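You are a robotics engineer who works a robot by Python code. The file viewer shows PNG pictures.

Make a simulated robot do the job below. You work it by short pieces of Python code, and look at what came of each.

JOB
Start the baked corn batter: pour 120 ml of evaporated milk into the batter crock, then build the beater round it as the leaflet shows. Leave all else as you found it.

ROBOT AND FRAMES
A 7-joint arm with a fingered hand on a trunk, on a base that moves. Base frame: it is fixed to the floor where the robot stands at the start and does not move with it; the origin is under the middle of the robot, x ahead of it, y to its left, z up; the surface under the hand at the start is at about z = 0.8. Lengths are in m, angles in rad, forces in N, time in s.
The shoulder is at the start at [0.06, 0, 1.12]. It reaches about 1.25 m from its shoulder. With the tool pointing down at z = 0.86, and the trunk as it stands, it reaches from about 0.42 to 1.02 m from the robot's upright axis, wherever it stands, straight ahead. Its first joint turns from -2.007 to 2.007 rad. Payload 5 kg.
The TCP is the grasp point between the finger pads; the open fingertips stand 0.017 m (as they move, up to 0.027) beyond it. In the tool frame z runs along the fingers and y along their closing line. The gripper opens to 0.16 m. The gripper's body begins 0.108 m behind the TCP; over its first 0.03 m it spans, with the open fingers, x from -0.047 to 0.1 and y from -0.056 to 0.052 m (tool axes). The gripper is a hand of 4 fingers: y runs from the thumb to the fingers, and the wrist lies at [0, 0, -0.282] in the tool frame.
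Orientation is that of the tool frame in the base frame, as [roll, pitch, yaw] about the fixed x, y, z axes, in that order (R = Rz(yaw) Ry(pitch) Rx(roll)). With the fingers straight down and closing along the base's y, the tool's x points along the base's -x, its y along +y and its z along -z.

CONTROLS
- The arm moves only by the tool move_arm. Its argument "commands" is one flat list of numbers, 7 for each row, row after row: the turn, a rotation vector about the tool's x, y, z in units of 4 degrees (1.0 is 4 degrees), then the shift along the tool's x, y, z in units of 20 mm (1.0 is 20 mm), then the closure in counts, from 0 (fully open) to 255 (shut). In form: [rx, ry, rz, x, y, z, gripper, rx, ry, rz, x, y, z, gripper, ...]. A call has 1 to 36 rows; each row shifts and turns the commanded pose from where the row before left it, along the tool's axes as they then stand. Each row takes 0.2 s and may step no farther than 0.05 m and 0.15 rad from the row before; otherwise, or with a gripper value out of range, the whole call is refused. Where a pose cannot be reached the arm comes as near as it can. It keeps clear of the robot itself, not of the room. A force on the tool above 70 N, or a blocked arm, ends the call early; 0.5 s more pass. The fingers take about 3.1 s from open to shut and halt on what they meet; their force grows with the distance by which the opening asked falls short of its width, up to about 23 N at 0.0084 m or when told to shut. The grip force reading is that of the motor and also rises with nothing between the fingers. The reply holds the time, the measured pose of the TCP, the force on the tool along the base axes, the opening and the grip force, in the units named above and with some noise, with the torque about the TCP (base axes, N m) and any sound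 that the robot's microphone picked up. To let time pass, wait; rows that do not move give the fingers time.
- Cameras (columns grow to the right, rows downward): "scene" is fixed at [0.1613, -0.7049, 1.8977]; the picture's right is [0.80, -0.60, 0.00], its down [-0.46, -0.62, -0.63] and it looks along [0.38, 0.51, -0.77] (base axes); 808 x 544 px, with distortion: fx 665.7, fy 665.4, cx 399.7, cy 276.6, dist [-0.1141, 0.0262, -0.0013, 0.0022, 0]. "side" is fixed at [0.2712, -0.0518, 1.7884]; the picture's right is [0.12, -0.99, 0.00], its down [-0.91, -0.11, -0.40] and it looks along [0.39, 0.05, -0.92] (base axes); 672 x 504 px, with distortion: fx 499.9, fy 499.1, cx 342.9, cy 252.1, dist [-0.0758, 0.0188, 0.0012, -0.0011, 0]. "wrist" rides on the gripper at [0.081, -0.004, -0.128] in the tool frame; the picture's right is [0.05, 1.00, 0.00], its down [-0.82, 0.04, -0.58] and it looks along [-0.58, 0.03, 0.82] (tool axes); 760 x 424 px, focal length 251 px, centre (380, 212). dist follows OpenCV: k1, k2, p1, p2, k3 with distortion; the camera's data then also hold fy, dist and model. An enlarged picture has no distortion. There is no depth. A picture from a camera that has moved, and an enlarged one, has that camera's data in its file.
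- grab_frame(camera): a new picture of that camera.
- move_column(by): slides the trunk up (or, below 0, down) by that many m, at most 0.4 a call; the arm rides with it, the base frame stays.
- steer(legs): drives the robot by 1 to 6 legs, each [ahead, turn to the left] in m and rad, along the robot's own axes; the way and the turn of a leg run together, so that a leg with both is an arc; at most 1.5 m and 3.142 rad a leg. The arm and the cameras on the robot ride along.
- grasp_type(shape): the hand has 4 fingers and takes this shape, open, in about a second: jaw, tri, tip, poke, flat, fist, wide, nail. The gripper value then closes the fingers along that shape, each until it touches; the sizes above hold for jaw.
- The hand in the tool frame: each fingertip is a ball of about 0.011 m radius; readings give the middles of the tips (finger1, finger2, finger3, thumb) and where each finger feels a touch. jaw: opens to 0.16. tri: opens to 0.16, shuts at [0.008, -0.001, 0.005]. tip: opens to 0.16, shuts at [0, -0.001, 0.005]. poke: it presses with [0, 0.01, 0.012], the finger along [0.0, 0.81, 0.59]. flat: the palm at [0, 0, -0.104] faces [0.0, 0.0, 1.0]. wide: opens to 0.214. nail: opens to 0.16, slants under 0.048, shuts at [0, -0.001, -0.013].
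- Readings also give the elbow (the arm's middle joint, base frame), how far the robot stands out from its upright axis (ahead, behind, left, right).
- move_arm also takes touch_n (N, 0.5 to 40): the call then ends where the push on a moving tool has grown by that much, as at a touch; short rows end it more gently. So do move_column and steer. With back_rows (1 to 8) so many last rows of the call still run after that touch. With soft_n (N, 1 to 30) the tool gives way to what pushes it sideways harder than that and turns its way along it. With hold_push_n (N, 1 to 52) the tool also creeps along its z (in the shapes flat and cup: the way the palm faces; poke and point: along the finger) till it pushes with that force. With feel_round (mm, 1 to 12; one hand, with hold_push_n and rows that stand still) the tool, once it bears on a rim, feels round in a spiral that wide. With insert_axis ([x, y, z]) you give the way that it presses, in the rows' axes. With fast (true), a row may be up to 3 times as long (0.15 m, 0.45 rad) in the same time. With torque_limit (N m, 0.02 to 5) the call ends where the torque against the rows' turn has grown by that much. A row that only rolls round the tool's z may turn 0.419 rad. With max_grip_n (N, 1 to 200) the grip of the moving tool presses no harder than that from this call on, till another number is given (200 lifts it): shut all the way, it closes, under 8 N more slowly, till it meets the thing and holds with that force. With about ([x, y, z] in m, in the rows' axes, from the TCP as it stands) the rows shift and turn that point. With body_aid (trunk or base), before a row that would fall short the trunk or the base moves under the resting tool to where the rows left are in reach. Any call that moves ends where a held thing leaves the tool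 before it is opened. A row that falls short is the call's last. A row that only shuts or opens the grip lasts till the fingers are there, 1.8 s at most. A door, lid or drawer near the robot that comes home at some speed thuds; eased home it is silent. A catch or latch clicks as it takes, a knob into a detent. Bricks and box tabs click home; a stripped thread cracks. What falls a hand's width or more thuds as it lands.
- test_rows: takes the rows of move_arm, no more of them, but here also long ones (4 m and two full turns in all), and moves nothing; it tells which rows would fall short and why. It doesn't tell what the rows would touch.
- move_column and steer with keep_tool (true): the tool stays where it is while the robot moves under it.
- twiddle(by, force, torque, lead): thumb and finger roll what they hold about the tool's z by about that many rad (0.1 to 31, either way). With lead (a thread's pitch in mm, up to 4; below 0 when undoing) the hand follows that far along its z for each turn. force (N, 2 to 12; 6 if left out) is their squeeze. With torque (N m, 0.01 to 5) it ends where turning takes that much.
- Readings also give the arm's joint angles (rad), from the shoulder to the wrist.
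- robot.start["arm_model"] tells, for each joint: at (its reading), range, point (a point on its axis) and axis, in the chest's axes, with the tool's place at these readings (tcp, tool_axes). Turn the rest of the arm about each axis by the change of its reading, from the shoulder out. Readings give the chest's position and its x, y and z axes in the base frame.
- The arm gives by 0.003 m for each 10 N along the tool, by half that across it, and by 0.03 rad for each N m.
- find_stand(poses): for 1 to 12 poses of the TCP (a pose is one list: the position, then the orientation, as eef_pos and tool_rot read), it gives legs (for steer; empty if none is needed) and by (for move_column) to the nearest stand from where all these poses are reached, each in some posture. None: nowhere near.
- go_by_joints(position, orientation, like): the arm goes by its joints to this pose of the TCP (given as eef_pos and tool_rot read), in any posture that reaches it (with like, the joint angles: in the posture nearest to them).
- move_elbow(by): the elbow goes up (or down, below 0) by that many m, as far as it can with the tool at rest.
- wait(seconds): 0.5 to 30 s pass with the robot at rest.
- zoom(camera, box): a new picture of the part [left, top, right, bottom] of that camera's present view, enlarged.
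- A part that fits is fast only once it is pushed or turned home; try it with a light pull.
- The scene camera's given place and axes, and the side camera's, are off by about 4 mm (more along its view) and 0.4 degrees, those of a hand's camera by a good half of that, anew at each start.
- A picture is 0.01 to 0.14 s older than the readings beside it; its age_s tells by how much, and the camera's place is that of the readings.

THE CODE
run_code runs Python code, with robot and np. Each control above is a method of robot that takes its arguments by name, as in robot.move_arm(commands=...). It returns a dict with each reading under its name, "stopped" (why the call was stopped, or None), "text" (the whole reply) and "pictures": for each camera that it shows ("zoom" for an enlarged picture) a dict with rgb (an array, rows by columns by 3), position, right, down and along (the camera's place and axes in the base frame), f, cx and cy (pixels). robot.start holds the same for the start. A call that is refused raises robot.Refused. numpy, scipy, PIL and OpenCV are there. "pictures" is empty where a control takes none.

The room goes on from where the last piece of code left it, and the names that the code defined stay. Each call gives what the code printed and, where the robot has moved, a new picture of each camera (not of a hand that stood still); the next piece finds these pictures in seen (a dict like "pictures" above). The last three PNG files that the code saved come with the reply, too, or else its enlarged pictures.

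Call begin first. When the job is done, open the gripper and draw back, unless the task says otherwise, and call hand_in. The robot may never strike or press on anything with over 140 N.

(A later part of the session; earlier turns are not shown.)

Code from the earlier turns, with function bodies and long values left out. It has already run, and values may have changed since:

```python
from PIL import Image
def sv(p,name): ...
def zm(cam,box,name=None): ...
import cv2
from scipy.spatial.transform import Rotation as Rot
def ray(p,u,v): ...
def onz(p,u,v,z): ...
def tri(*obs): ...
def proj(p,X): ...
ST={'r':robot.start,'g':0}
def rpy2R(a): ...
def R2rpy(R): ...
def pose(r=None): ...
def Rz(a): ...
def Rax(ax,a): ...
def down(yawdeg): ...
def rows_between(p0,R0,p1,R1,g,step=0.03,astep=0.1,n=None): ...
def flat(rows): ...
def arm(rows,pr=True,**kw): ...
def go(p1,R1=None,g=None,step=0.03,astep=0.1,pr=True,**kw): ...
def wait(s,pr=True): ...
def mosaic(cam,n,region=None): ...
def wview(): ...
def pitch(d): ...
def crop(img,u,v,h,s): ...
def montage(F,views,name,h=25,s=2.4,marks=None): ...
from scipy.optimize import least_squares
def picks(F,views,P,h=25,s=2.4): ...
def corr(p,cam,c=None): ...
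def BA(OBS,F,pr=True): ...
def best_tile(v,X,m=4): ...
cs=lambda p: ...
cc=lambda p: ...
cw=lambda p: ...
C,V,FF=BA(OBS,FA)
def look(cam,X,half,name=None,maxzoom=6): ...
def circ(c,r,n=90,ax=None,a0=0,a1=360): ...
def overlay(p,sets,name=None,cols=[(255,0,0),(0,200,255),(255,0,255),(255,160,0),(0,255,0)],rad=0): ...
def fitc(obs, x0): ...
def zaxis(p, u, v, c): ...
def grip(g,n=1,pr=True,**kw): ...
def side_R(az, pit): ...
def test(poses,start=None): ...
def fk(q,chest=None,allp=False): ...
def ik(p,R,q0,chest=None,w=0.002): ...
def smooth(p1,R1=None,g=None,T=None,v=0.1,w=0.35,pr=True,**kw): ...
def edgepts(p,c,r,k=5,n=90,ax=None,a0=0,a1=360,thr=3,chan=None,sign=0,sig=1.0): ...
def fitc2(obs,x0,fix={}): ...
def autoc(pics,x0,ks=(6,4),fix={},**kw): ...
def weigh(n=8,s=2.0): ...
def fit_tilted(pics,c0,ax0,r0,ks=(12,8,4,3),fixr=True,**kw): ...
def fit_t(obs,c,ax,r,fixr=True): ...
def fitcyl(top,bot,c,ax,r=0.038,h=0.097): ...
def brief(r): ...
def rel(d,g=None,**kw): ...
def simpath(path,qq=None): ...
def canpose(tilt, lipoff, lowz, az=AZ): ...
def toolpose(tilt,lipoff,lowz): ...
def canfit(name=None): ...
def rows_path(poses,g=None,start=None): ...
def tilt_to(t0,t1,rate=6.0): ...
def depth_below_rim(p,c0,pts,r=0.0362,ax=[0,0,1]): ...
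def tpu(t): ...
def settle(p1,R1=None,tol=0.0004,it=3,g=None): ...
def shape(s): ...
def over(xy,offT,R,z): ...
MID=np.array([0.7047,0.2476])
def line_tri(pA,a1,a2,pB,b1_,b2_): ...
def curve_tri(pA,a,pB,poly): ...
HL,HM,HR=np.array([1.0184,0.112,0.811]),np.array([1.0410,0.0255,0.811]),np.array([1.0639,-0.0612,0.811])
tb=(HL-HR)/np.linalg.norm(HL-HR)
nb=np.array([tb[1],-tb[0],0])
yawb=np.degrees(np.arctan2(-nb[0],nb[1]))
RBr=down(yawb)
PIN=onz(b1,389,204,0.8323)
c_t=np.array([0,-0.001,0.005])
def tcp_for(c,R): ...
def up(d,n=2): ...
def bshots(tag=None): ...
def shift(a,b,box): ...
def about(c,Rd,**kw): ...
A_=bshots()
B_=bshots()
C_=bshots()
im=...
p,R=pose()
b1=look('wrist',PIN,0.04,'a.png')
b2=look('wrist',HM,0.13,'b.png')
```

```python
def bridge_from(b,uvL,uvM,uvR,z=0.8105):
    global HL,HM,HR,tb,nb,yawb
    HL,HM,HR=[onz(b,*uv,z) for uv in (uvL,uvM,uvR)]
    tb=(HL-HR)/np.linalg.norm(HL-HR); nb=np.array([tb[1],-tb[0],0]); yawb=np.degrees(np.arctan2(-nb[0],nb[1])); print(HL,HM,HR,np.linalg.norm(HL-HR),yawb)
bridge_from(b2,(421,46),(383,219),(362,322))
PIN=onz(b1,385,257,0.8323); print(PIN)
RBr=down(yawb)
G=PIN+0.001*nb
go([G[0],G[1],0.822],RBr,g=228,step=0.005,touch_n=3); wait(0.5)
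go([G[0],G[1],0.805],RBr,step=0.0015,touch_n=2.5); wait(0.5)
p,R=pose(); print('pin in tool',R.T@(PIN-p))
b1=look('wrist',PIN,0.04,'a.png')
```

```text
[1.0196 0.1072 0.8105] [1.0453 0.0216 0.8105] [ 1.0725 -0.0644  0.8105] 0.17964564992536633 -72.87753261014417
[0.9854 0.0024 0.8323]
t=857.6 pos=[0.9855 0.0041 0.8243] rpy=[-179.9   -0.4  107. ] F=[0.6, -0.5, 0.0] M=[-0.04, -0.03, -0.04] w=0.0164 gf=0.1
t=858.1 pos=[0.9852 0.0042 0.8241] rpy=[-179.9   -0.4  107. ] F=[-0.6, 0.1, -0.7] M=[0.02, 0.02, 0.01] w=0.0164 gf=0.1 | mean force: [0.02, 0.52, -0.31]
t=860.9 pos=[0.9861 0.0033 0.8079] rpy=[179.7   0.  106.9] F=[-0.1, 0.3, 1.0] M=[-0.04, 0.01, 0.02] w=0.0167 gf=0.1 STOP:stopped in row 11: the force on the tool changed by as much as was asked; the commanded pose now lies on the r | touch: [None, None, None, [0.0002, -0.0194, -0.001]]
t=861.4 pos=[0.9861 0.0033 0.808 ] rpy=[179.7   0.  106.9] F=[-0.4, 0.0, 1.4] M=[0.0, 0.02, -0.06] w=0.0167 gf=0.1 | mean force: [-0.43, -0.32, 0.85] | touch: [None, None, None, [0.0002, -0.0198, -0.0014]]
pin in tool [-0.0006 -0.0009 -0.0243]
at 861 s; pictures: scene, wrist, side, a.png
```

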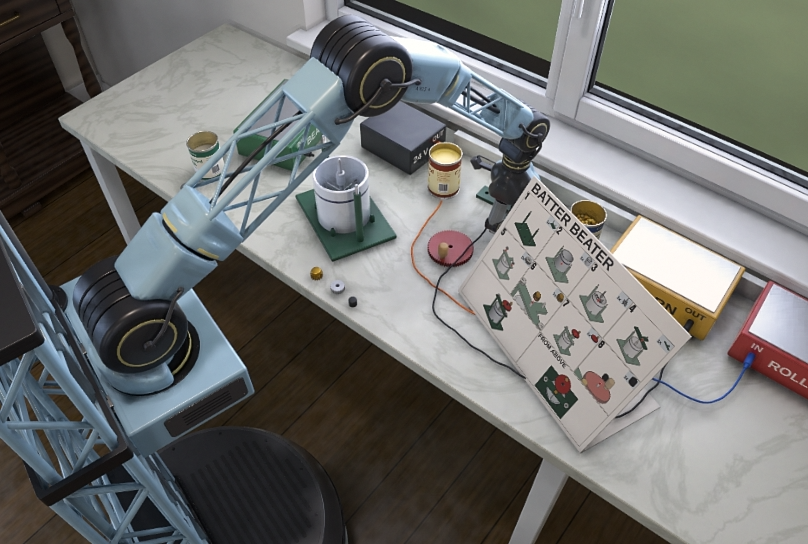

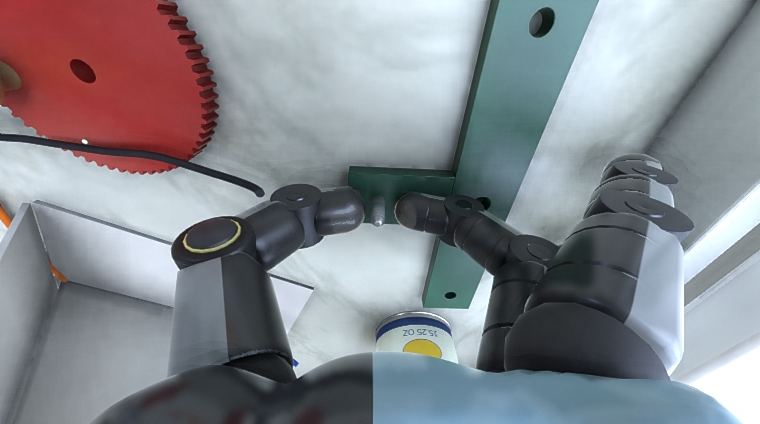

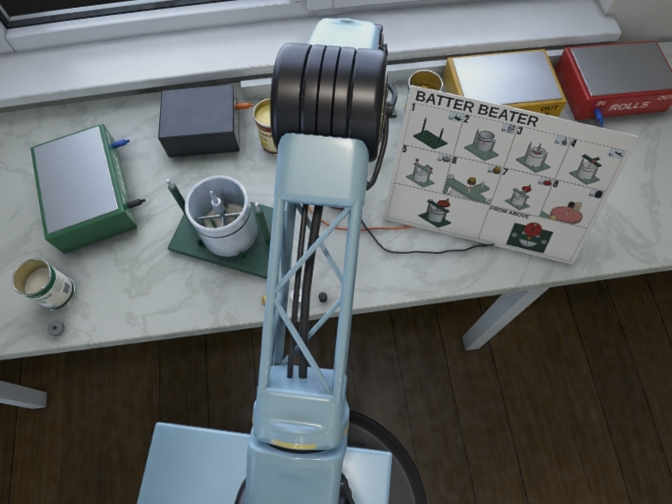

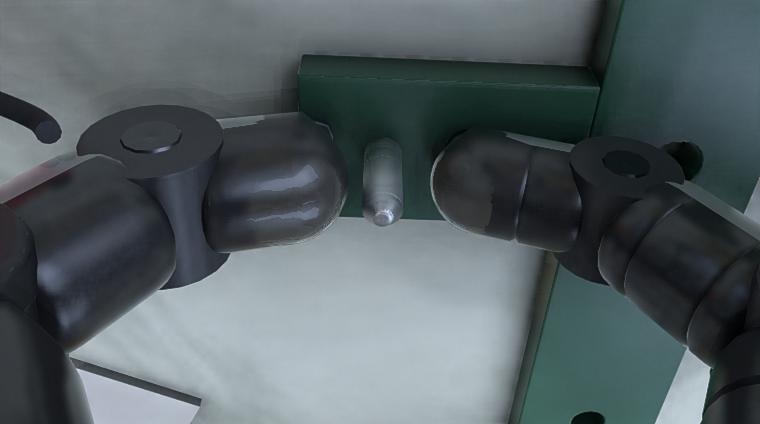

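```python
r=arm([[0,0,0,0,0,-0.04,228],[0,0,0,0,0,0,238],[0,0,0,0,0,0,255],[0,0,0,0,0,0,255],[0,0,0,0,0,0,255]],max_grip_n=200); print(r['fingertips'])
def bshots(tag=None):
    return [zm('wrist',b) for b in ([480,0,607,71],[420,160,547,231],[390,255,517,326],[330,150,457,221])]
A_=bshots()
r=up(0.009,3); print(r['fingertips'])
B_=bshots(); wait(3); print(ST['r']['fingertips']); C_=bshots()
im=np.vstack([np.hstack([cv2.resize(x['rgb'],(380,212),interpolation=cv2.INTER_AREA) for x in S[:4]]) for S in (A_,B_,C_)])
Image.fromarray(im).save('a.png')
```

```text
t=863.5 pos=[0.9881 0.0029 0.81  ] rpy=[179.6   0.1 106.9] F=[-1.3, 0.1, 2.3] M=[0.03, -0.25, 0.05] w=0.0044 gf=22.7 | mean force: [-0.36, -0.01, 0.44] | touch: [[0.0295, 0.1011, 0.0107], [-0.0012, 0.0027, -0.0095], [-0.0295, 0.1022, 0.0102], [-0.0005, -0.006, -0.015]]
[[0.0297, 0.1012, 0.0014], [0.0006, 0.0097, -0.014], [-0.0301, 0.1036, 0.0009], [-0.0002, -0.0152, -0.0153]]
t=864.9 pos=[0.9886 0.0041 0.8169] rpy=[180.   -0.1 107. ] F=[-0.2, 0.1, -2.1] M=[-0.06, 0.11, -0.04] w=0.0034 gf=22.7 | mean force: [0.16, 0.12, -2.19] | touch: [None, [-0.0015, 0.0029, -0.0144], None, [-0.0009, -0.0052, -0.0105]]
[[0.0301, 0.0952, 0.0038], [-0.0002, 0.0102, -0.0125], [-0.0303, 0.102, 0.0022], [-0.0002, -0.0152, -0.0153]]
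t=867.9 pos=[0.9887 0.0041 0.8169] rpy=[180.   -0.1 107. ] F=[0.8, 0.0, -3.1] M=[-0.01, 0.06, -0.07] w=0.0033 gf=23.3 | mean force: [0.06, 0.49, -2.18] | touch: [None, [-0.0011, 0.0026, -0.0134], None, [-0.0012, -0.0058, -0.0109]]
[[0.0301, 0.0952, 0.0038], [-0.0002, 0.0102, -0.0125], [-0.0303, 0.102, 0.0022], [-0.0002, -0.0152, -0.0153]]
at 868 s; pictures: scene, wrist, side, a.png
```

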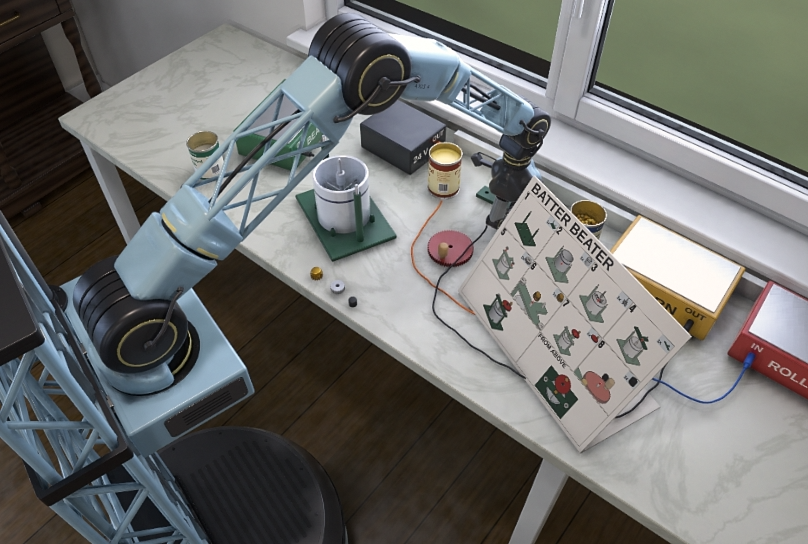

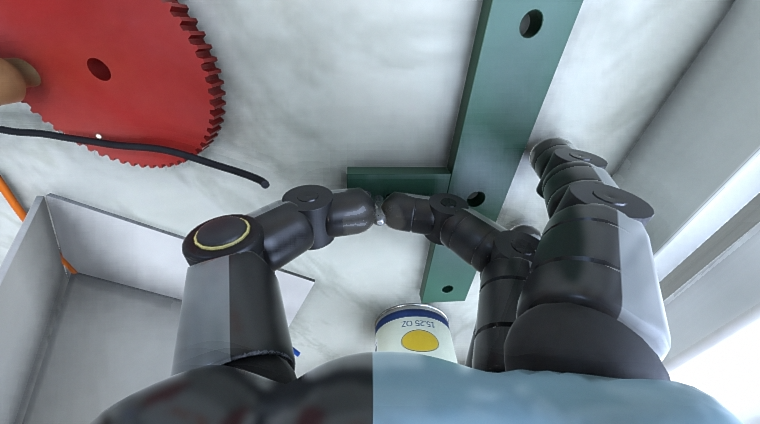

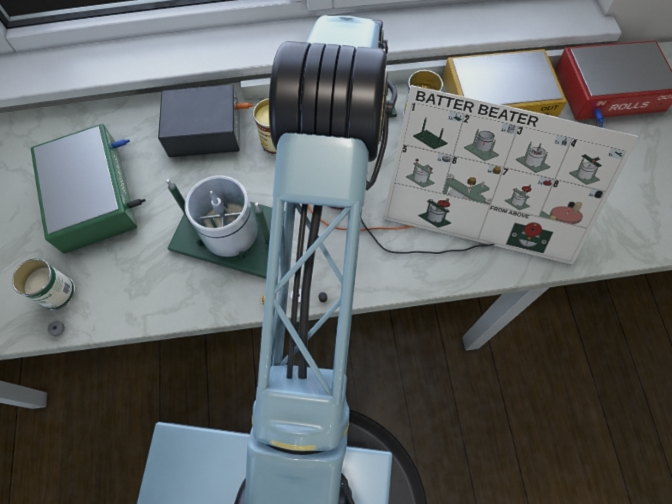

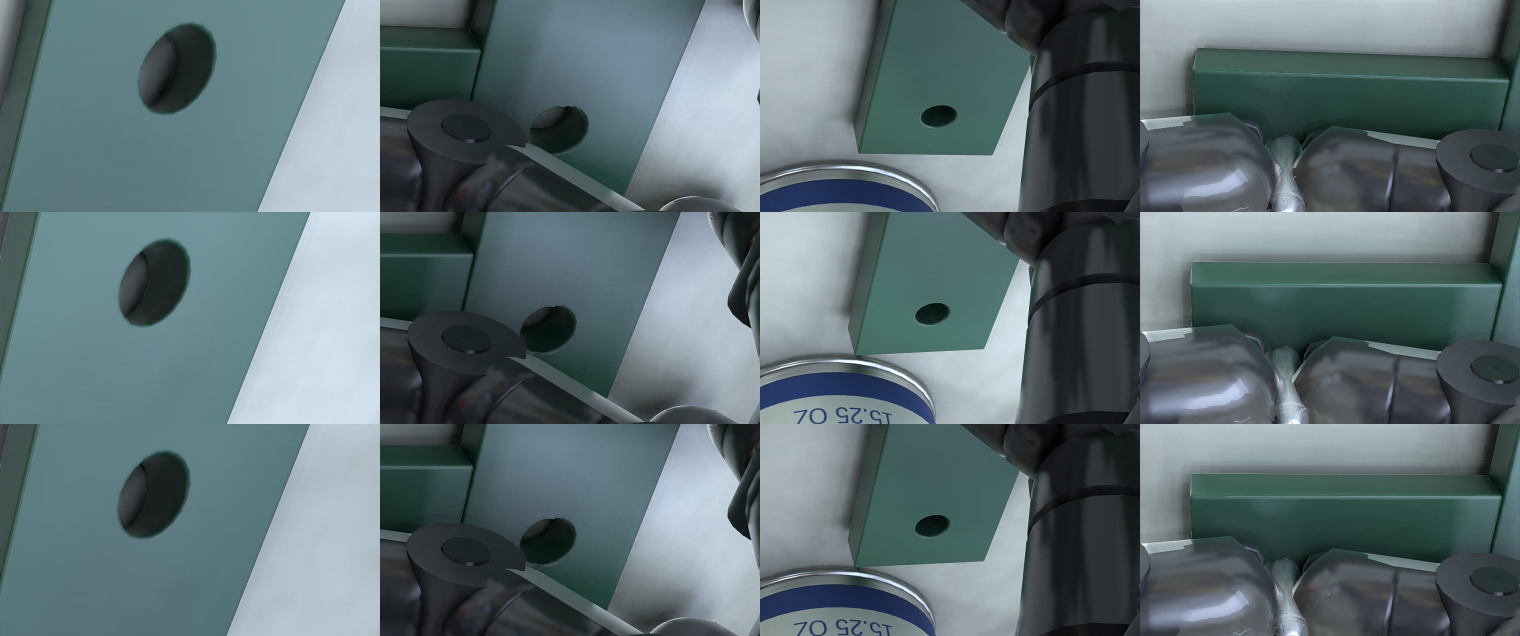

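```python
p,R=pose()
about(p+R@[0,-0.001,-0.005],Rax(tb,np.radians(-8)),astep=0.03)
wait(0.6); print(ST['r']['fingertips'])
A_=bshots(); wait(4); B_=bshots(); print(ST['r']['fingertips']); wait(6); C_=bshots(); print(ST['r']['fingertips'])
im=np.vstack([np.hstack([cv2.resize(x['rgb'],(380,212),interpolation=cv2.INTER_AREA) for x in S[:4]]) for S in (A_,B_,C_)])
Image.fromarray(im).save('a.png')
```

```text
t=869.4 pos=[0.9878 0.0028 0.8163] rpy=[172.1   0.1 106.9] F=[0.4, 0.6, -4.0] M=[-0.14, 0.12, 0.02] w=0.0028 gf=23.3 | touch: [None, [-0.0013, 0.0034, -0.0141], None, [-0.001, -0.0069, -0.0072]]
t=870.0 pos=[0.9879 0.0026 0.8166] rpy=[172.1   0.  106.9] F=[-0.4, 0.1, -3.7] M=[-0.05, 0.13, 0.02] w=0.0028 gf=22.7 | mean force: [0.03, -0.01, -2.97] | touch: [None, [-0.0011, 0.0035, -0.0134], None, [-0.0014, -0.0056, -0.0064]]
[[0.0301, 0.0952, 0.0038], [-0.0002, 0.0102, -0.0125], [-0.0303, 0.102, 0.0022], [-0.0002, -0.0152, -0.0153]]
t=874.0 pos=[0.9879 0.0027 0.8166] rpy=[172.1   0.  106.9] F=[0.8, -0.5, -2.3] M=[-0.05, 0.17, -0.02] w=0.0028 gf=23.0 | mean force: [0.07, 0.01, -2.99] | touch: [None, [-0.0014, 0.0025, -0.0139], None, [-0.0007, -0.0063, -0.0074]]
[[0.0301, 0.0952, 0.0038], [-0.0002, 0.0102, -0.0125], [-0.0303, 0.102, 0.0022], [-0.0002, -0.0152, -0.0153]]
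t=880.0 pos=[0.9879 0.0027 0.8166] rpy=[172.1   0.  106.9] F=[-0.6, -0.1, -3.0] M=[-0.08, 0.16, -0.01] w=0.0033 gf=23.3 | mean force: [0.0, -0.04, -3.0] | touch: [None, [-0.0005, 0.0028, -0.0141], None, [-0.0012, -0.0057, -0.0073]]
[[0.0301, 0.0952, 0.0038], [-0.0002, 0.0102, -0.0125], [-0.0303, 0.102, 0.0022], [-0.0002, -0.0151, -0.014]]
at 880 s; pictures: scene, wrist, side, a.png
```

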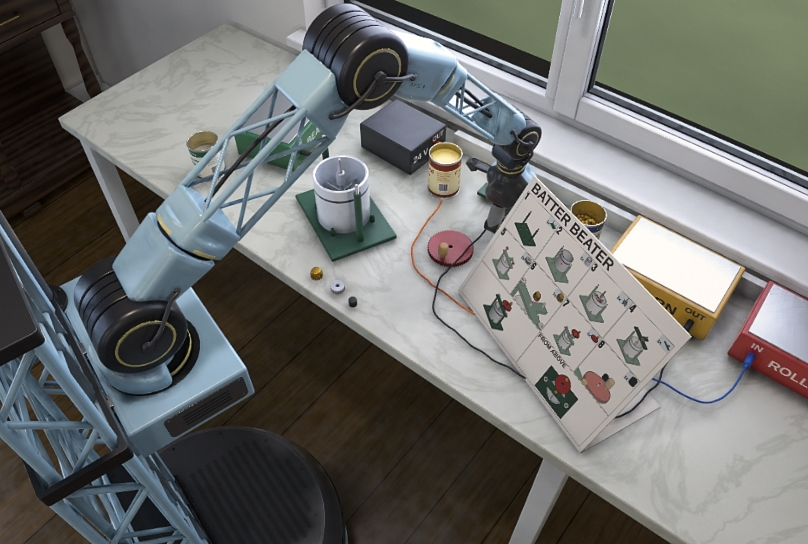

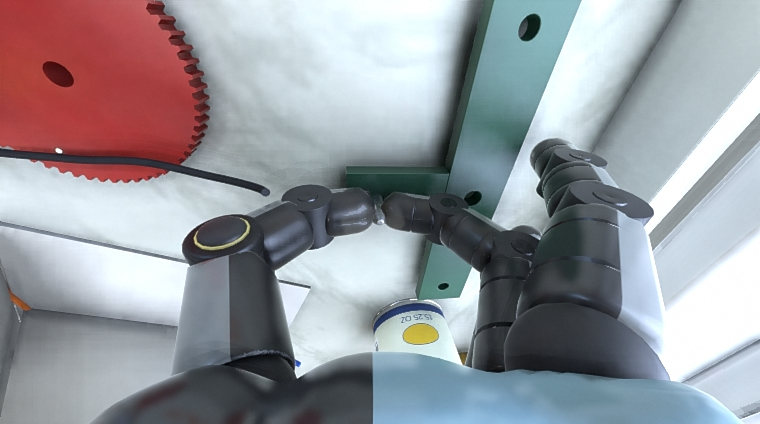

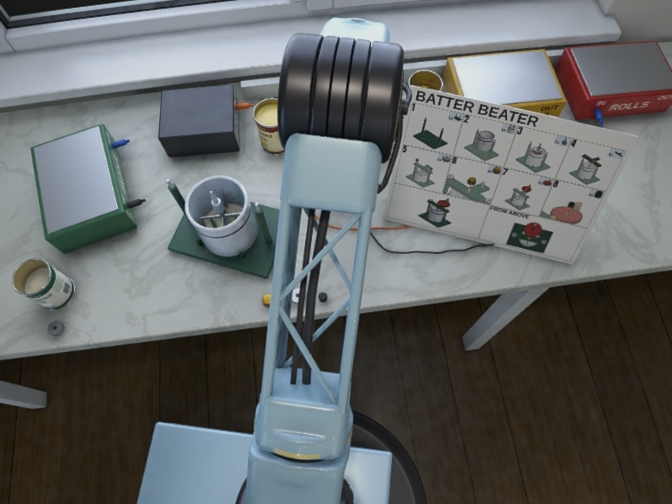

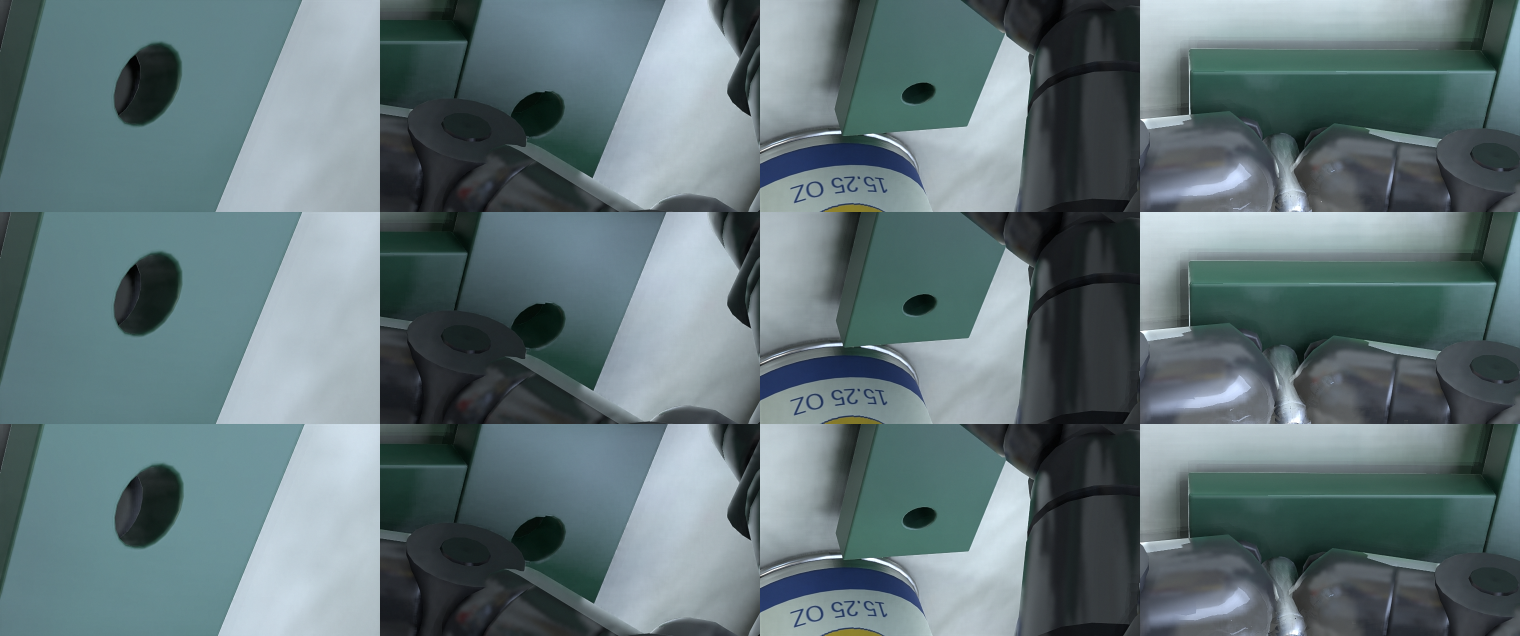

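```python
wait(15); D_=bshots(); wait(15); E_=bshots(); print(ST['r']['fingertips'])
for X in (B_,C_,D_,E_):
    print(shift(A_[0],X[0],(200,60,390,270)),shift(A_[1],X[1],(280,170,390,280)),shift(A_[2],X[2],(260,150,380,230)),shift(A_[3],X[3],(80,80,180,190)))
im=np.vstack([np.hstack([cv2.resize(x['rgb'],(380,212),interpolation=cv2.INTER_AREA) for x in S[:4]]) for S in (C_,D_,E_)])
Image.fromarray(im).save('a.png')
sv(E_[3],'b.png')
```

```text
t=895.0 pos=[0.9879 0.0027 0.8166] rpy=[172.1   0.  106.9] F=[-0.2, 0.0, -3.1] M=[-0.02, 0.11, 0.01] w=0.0030 gf=23.3 | mean force: [0.02, 0.01, -3.08] | touch: [None, [-0.001, 0.0029, -0.0138], None, [-0.001, -0.0065, -0.0081]]
t=910.0 pos=[0.9879 0.0027 0.8166] rpy=[172.1   0.  106.9] F=[0.1, 0.9, -3.1] M=[-0.05, 0.18, 0.04] w=0.0030 gf=22.8 | mean force: [0.05, -0.1, -3.09] | touch: [None, [-0.0006, 0.0028, -0.0142], None, [-0.0011, -0.0056, -0.0085]]
[[0.0301, 0.0952, 0.0038], [-0.0002, 0.0102, -0.0125], [-0.0303, 0.102, 0.0022], [-0.0002, -0.0151, -0.014]]
(np.int64(0), np.int64(-5), 1.0) (np.int64(1), np.int64(-1), 1.0) (np.int64(3), np.int64(-1), 1.0) (np.int64(-1), np.int64(0), 0.98)
(np.int64(2), np.int64(-4), 0.99) (np.int64(2), np.int64(1), 0.99) (np.int64(2), np.int64(1), 1.0) (np.int64(-2), np.int64(-1), 0.96)
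(np.int64(1), np.int64(-4), 0.98) (np.int64(0), np.int64(1), 0.99) (np.int64(0), np.int64(0), 0.99) (np.int64(-3), np.int64(-2), 0.92)
(np.int64(5), np.int64(-4), 0.98) (np.int64(2), np.int64(1), 0.99) (np.int64(1), np.int64(-1), 1.0) (np.int64(-1), np.int64(-2), 0.94)
at 910 s; pictures: scene, wrist, side, a.png, b.png
```

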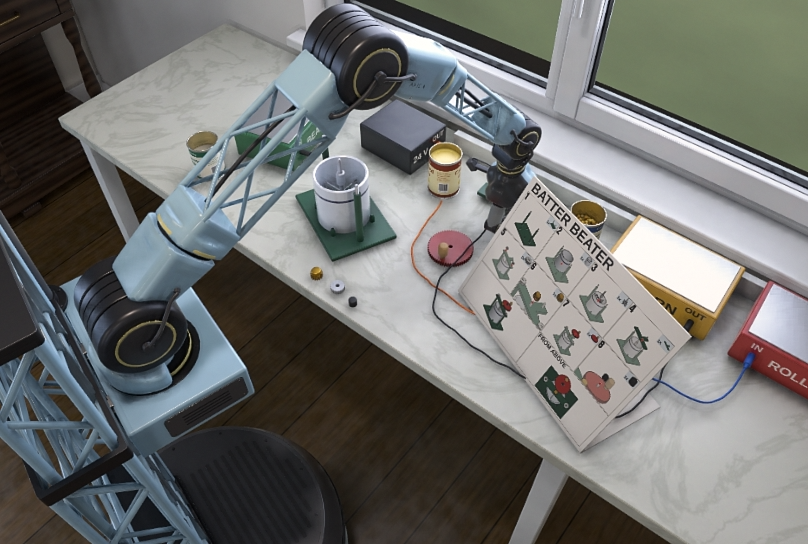

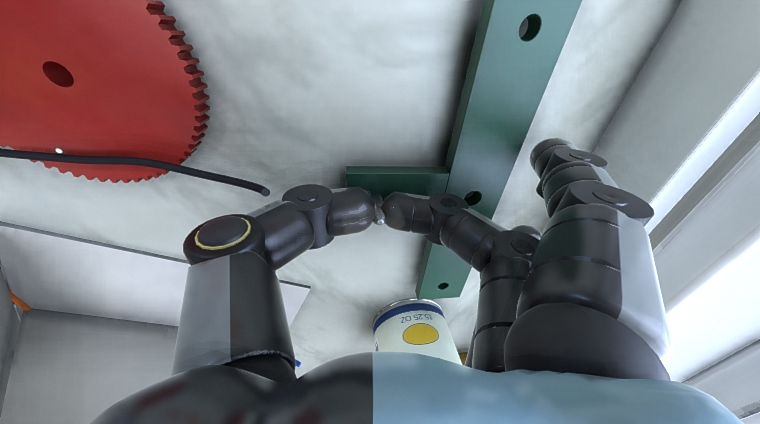

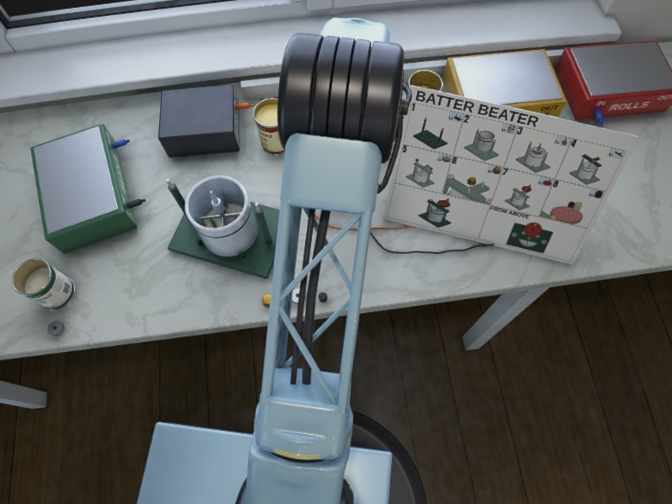

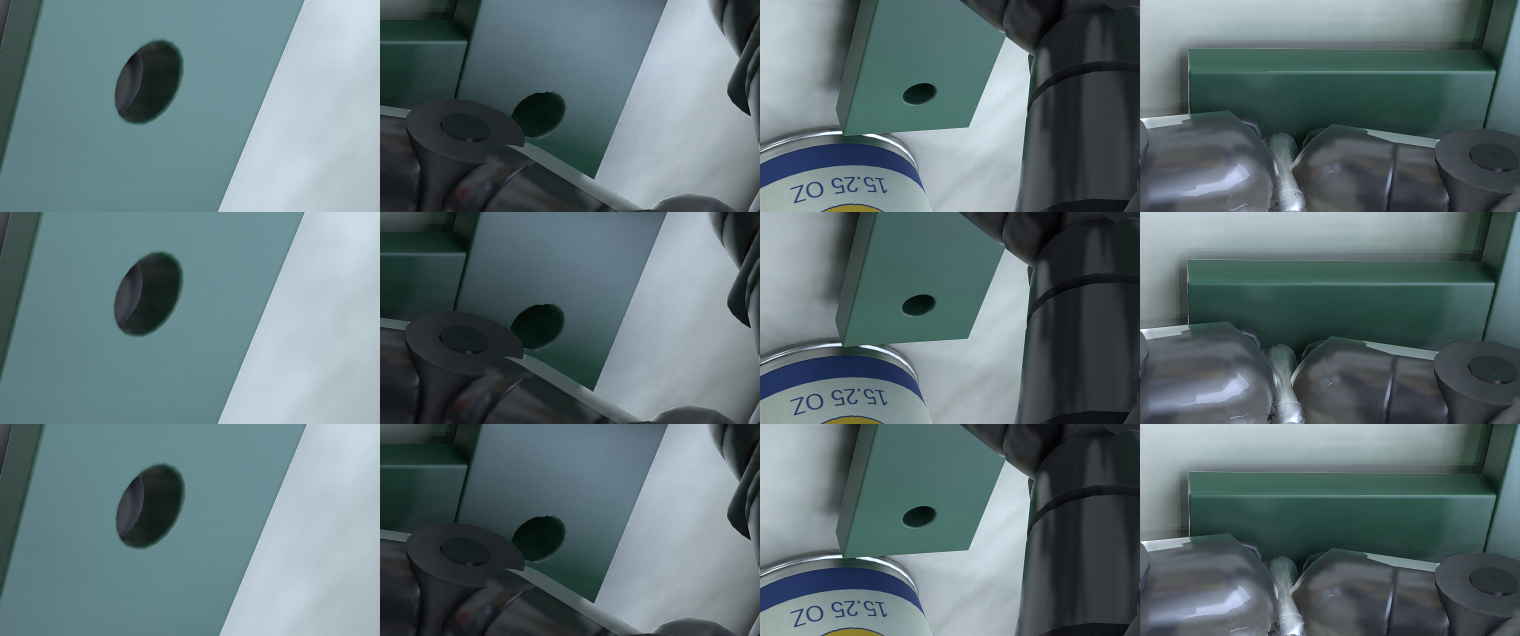

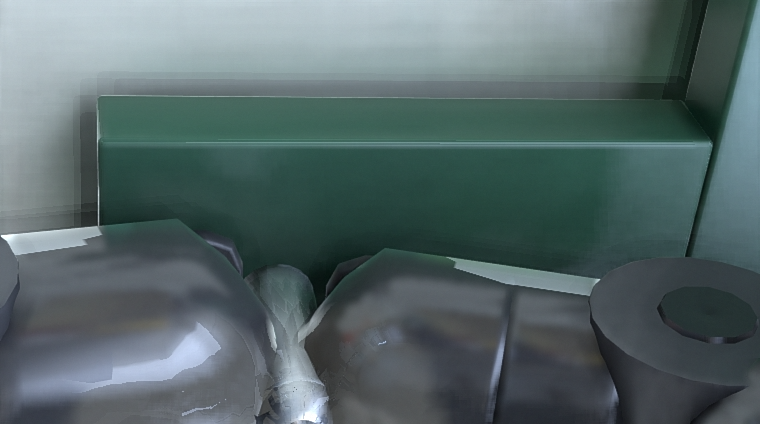

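```python
BM={'L':[0.09,0,0],'M':[0,0,0],'R':[-0.09,0,0],'sL':[0.018,-0.080,0],'iL':[0.018,-0.02,0],'Rn':[-0.106,-0.02,0],'Rf':[-0.106,0.02,0],'sLb':[0.018,-0.080,-0.01],'Ln':[0.106,-0.02,0],'Lf':[0.106,0.02,0]}
# bridge frame: x = n, y = t, z up
def bm(k): t_,n_,z_=BM[k]; return np.array([n_,t_,z_])
def pnp(obs,x0,R0,f=bm):
    def res(x):
        Rr=Rot.from_rotvec(x[3:]).as_matrix()@R0
        return np.concatenate([proj(p,x[:3]+Rr@f(k))[0]-[u,v] for p,k,u,v in obs])
    s=least_squares(res,list(x0)+[0,0,0],x_scale=[.001]*3+[.01]*3)
    return s.x[:3],Rot.from_rotvec(s.x[3:]).as_matrix()@R0,s.fun.round(1)
E=[cw(x) for x in E_]
obs=[(E[0],'L',300,163),(E[1],'M',318,228),(E[2],'R',319,186),(E[2],'Rf',418,252),(E[2],'Rn',166,270),(E[3],'sL',100,143),(E[3],'iL',712,144),(E[3],'sLb',99,96)]
Pb,Rb,e=pnp(obs,HM+[0,0,0.005],Rz(np.radians(yawb+90))); print(Pb,np.degrees(R2rpy(Rb)),e)
p,R=pose(); PbT=R.T@(Pb-p); RbT=R.T@Rb; print(PbT)
smooth(p+[0,0,0.04]+0.006*tb,None,v=0.025)
smooth(p+[-0.003,0.012,0.135],None,v=0.04)
F_=bshots(); print(shift(E_[0],F_[0],(200,60,390,270)),shift(E_[2],F_[2],(260,150,380,230)))
```

```text
[1.0456 0.0201 0.8181] [ 0.8397 -0.7312 16.2006] [-1.1 -4.3 -5.2  5.1 -2.6  4.9  2.2 -2.4 -1.7 -2.5  4.2  0.6  0.   0.   3.3  0.4]
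[-0.0001  0.0599  0.0068]
t=913.0 pos=[0.9862 0.0089 0.8578] rpy=[171.5   0.1 106.8] F=[0.4, 0.0, -3.7] M=[-0.05, 0.13, 0.01] w=0.0030 gf=23.2 | touch: [None, [-0.0011, 0.0027, -0.015], None, [-0.0019, -0.0059, -0.0067]]
t=916.9 pos=[0.9845 0.0149 0.9512] rpy=[171.5   0.1 106.8] F=[0.1, 0.5, -2.2] M=[-0.03, 0.12, -0.04] w=0.0030 gf=23.0 | touch: [None, [-0.0013, 0.003, -0.0148], None, [-0.0009, -0.0056, -0.007]]
(np.int64(6), np.int64(-3), 0.87) (np.int64(-1), np.int64(-6), 0.99)
at 917 s; pictures: scene, wrist, side, 759_zoom.png, 760_zoom.png, 761_zoom.png
```

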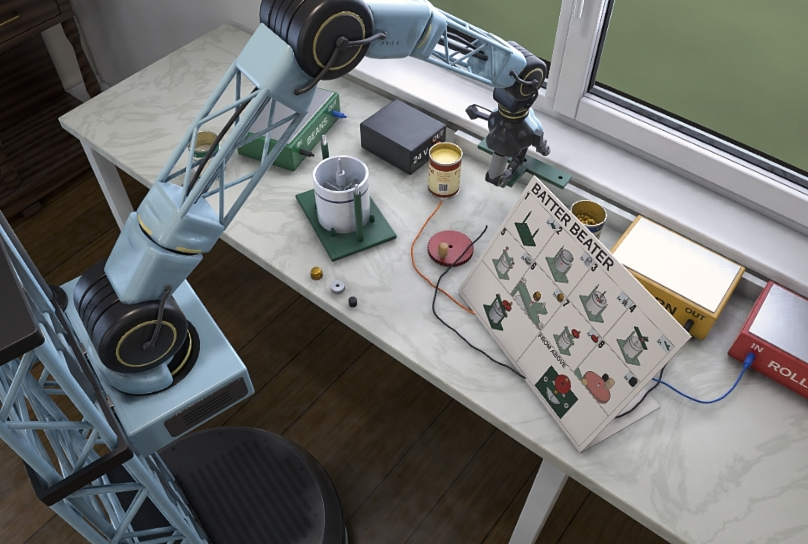

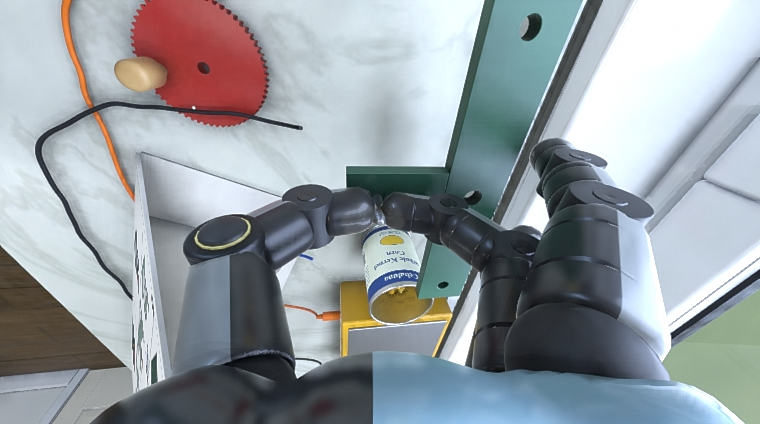

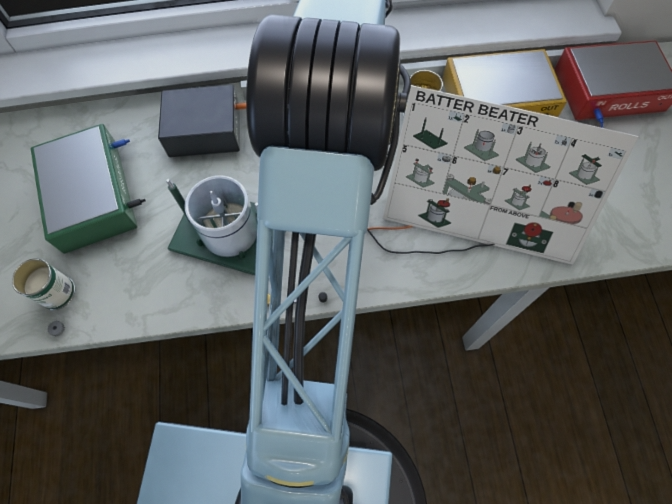

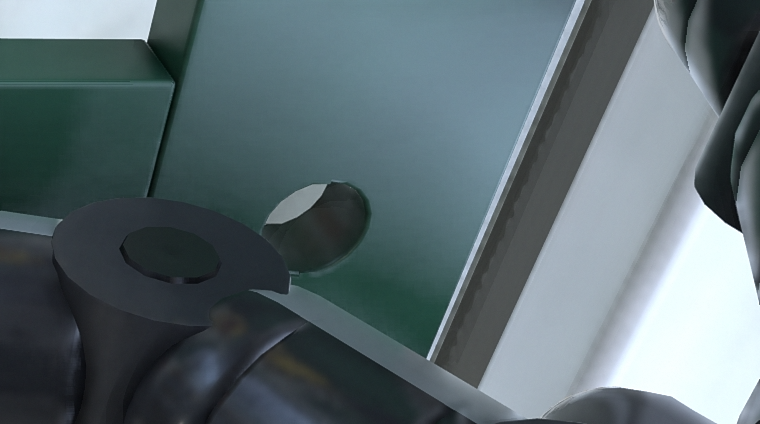

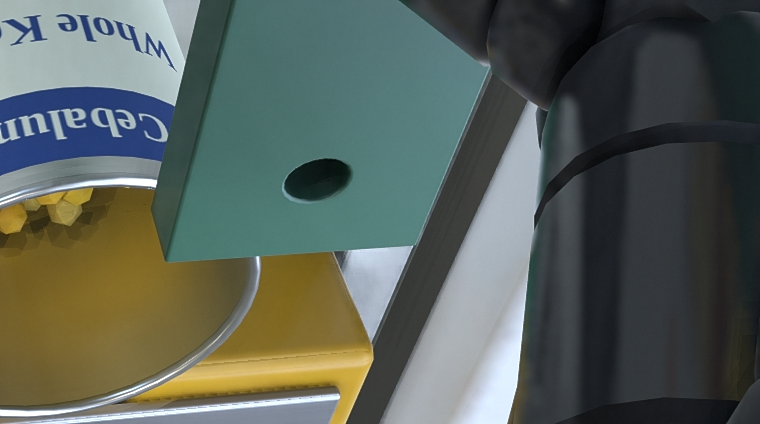

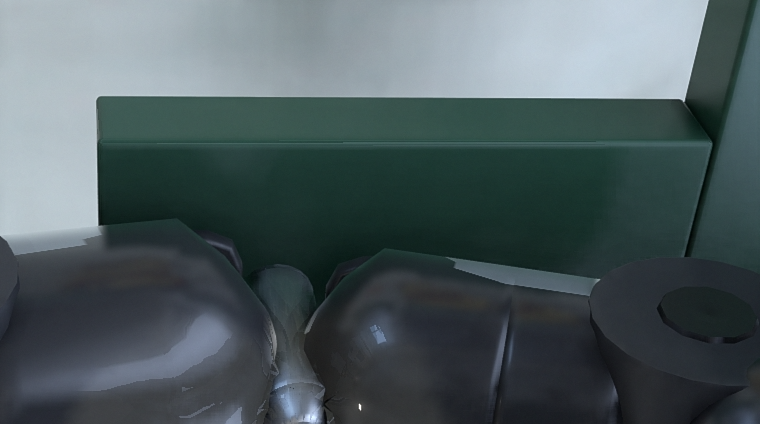

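```python
PA,PB=FF['postA'].copy(),FF['postB'].copy()
tt=(PA-PB); tt[2]=0; tt/=np.linalg.norm(tt)          # from post B to post A
yawT=np.degrees(np.arctan2(tt[1],tt[0]))+90           # bridge x (=n) points to the robot
RbW=Rz(np.radians(yawT)); print(yawT)
def tool_for_bridge(Pw,Rw): 
    Rt=Rw@RbT.T; return np.array(Pw)-Rt@PbT,Rt
pT,RT=tool_for_bridge([MID[0],MID[1],1.005],RbW); print(pT,np.degrees(R2rpy(RT)))
p,R=pose()
R1=Rz(np.radians(76))@R
path=[([0.87,0.12,1.005],R),([0.85,0.15,1.005],R1),([0.84,0.19,1.005],RT),(pT,RT),(pT-[0,0,0.045],RT)]
simpath(path); test(path)
```

```text
169.98588542419492
[0.7642 0.2378 1.0043] [172.8573   0.8312 -99.3581]
[0.87  0.12  1.005] [-0.14  0.49  0.03  1.76  0.    0.74 -0.13] 0.0 [[0.45, 0.04, 1.54], [0.83, 0.11, 1.28]]
[0.85  0.15  1.005] [ 0.15  0.56  0.42  1.7  -0.1   0.9  -1.35] 0.0 [[0.48, -0.03, 1.52], [0.85, 0.11, 1.28]]
[0.84  0.19  1.005] [ 0.22  0.7   0.7   1.59 -0.39  1.12 -2.41] 0.0 [[0.52, -0.05, 1.48], [0.87, 0.18, 1.28]]
[0.764 0.238 1.004] [ 0.19  0.6   0.73  1.76 -0.35  1.04 -2.31] 0.0 [[0.49, -0.03, 1.51], [0.8, 0.23, 1.28]]
[0.764 0.238 0.959] [ 0.16  0.65  0.7   1.79 -0.39  0.96 -2.28] 0.0 [[0.51, -0.02, 1.5], [0.8, 0.23, 1.24]]
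12 every row is in reach
fingertips at the last pose, as now bent (base frame): [[0.665, 0.222, 0.969], [0.755, 0.238, 0.975], [0.668, 0.282, 0.972], [0.779, 0.234, 0.973]]
at 917 s; pictures: scene, wrist, side
```

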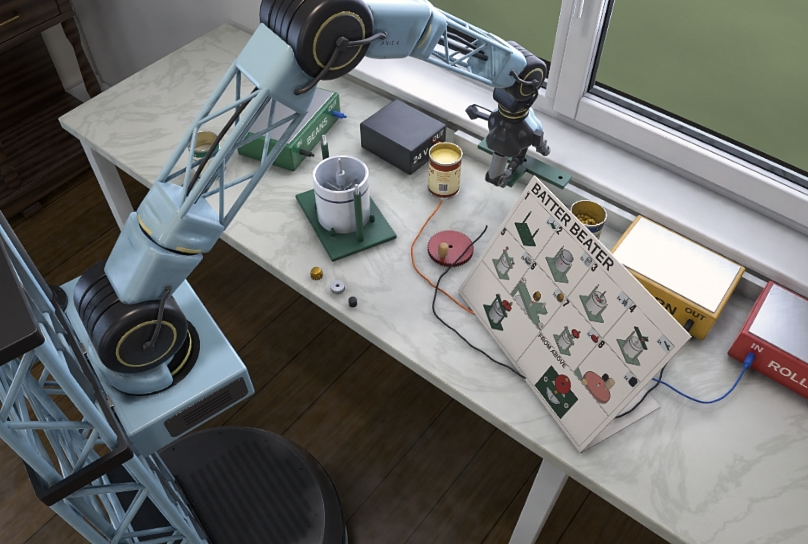

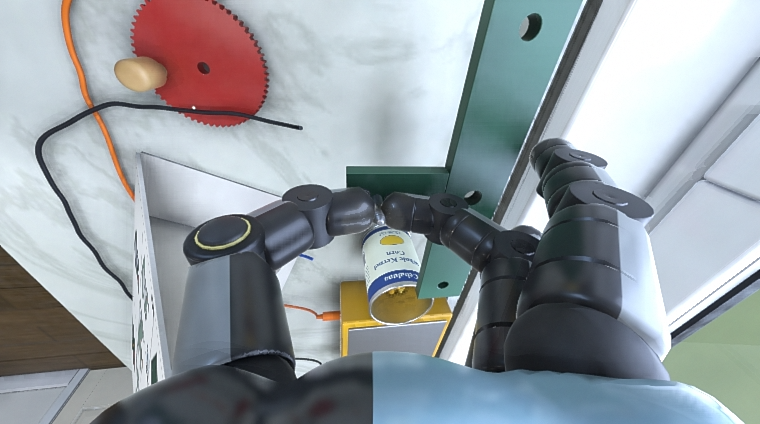

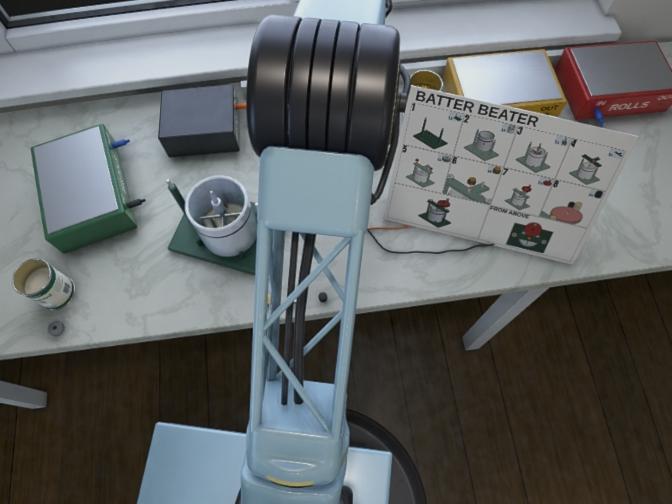

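```python
ok=True
for p1,R_ in path[:4]:
    r=smooth(p1,R_,v=0.05,w=0.3)
    if r['stopped'] or r['gripper_width']<0.001: ok=False; break
wait(0.6)
def bview():
    V=[cw(x) for x in (zm('wrist',[465,0,592,71]),zm('wrist',[410,160,537,231]),zm('wrist',[380,245,507,316]),zm('wrist',[330,150,457,221]))]
    im=np.vstack([np.hstack([V[0]['rgb'],V[1]['rgb']]),np.hstack([V[2]['rgb'],V[3]['rgb']])]); Image.fromarray(im).save('a.png'); return V
V=bview()
sB=look('scene',PB+[0,0,0.01],0.03,'b.png'); sA=look('side',[MID[0],MID[1],0.99],0.09,'c.png')
```

```text
t=922.2 pos=[0.8717 0.1201 1.0063] rpy=[171.5   0.1 106.8] F=[-0.1, -0.2, -2.3] M=[-0.03, 0.15, 0.0] w=0.0026 gf=22.8 | touch: [None, [-0.0015, 0.0033, -0.0143], None, [-0.0006, -0.0061, -0.0073]]
t=929.5 pos=[0.8475 0.1493 1.0045] rpy=[ 171.7    0.3 -177. ] F=[-0.3, 0.2, -2.6] M=[-0.14, 0.04, -0.02] w=0.0026 gf=22.9 | touch: [None, [-0.0013, 0.0034, -0.0137], None, [-0.0016, -0.0064, -0.0072]]
t=936.7 pos=[0.8401 0.1891 1.0063] rpy=[172.3   0.7 -99.4] F=[-0.5, -0.5, -3.3] M=[-0.03, -0.17, 0.0] w=0.0026 gf=23.2 | touch: [None, [-0.001, 0.0026, -0.014], None, [-0.0011, -0.007, -0.0062]]
t=940.0 pos=[0.7649 0.2379 1.0033] rpy=[172.9   1.  -99.1] F=[-0.1, -0.7, -2.5] M=[-0.01, -0.14, 0.01] w=0.0026 gf=22.9 | touch: [None, [-0.0003, 0.0033, -0.0135], None, [-0.0005, -0.0058, -0.0065]]
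t=940.6 pos=[0.7647 0.2381 1.0034] rpy=[172.9   1.  -99.1] F=[-0.1, 0.6, -3.0] M=[-0.01, -0.12, 0.02] w=0.0026 gf=23.1 | mean force: [0.16, 0.25, -2.82] | touch: [None, [-0.0014, 0.0025, -0.014], None, [-0.0011, -0.006, -0.006]]
at 941 s; pictures: scene, wrist, side, a.png, b.png, c.png
```

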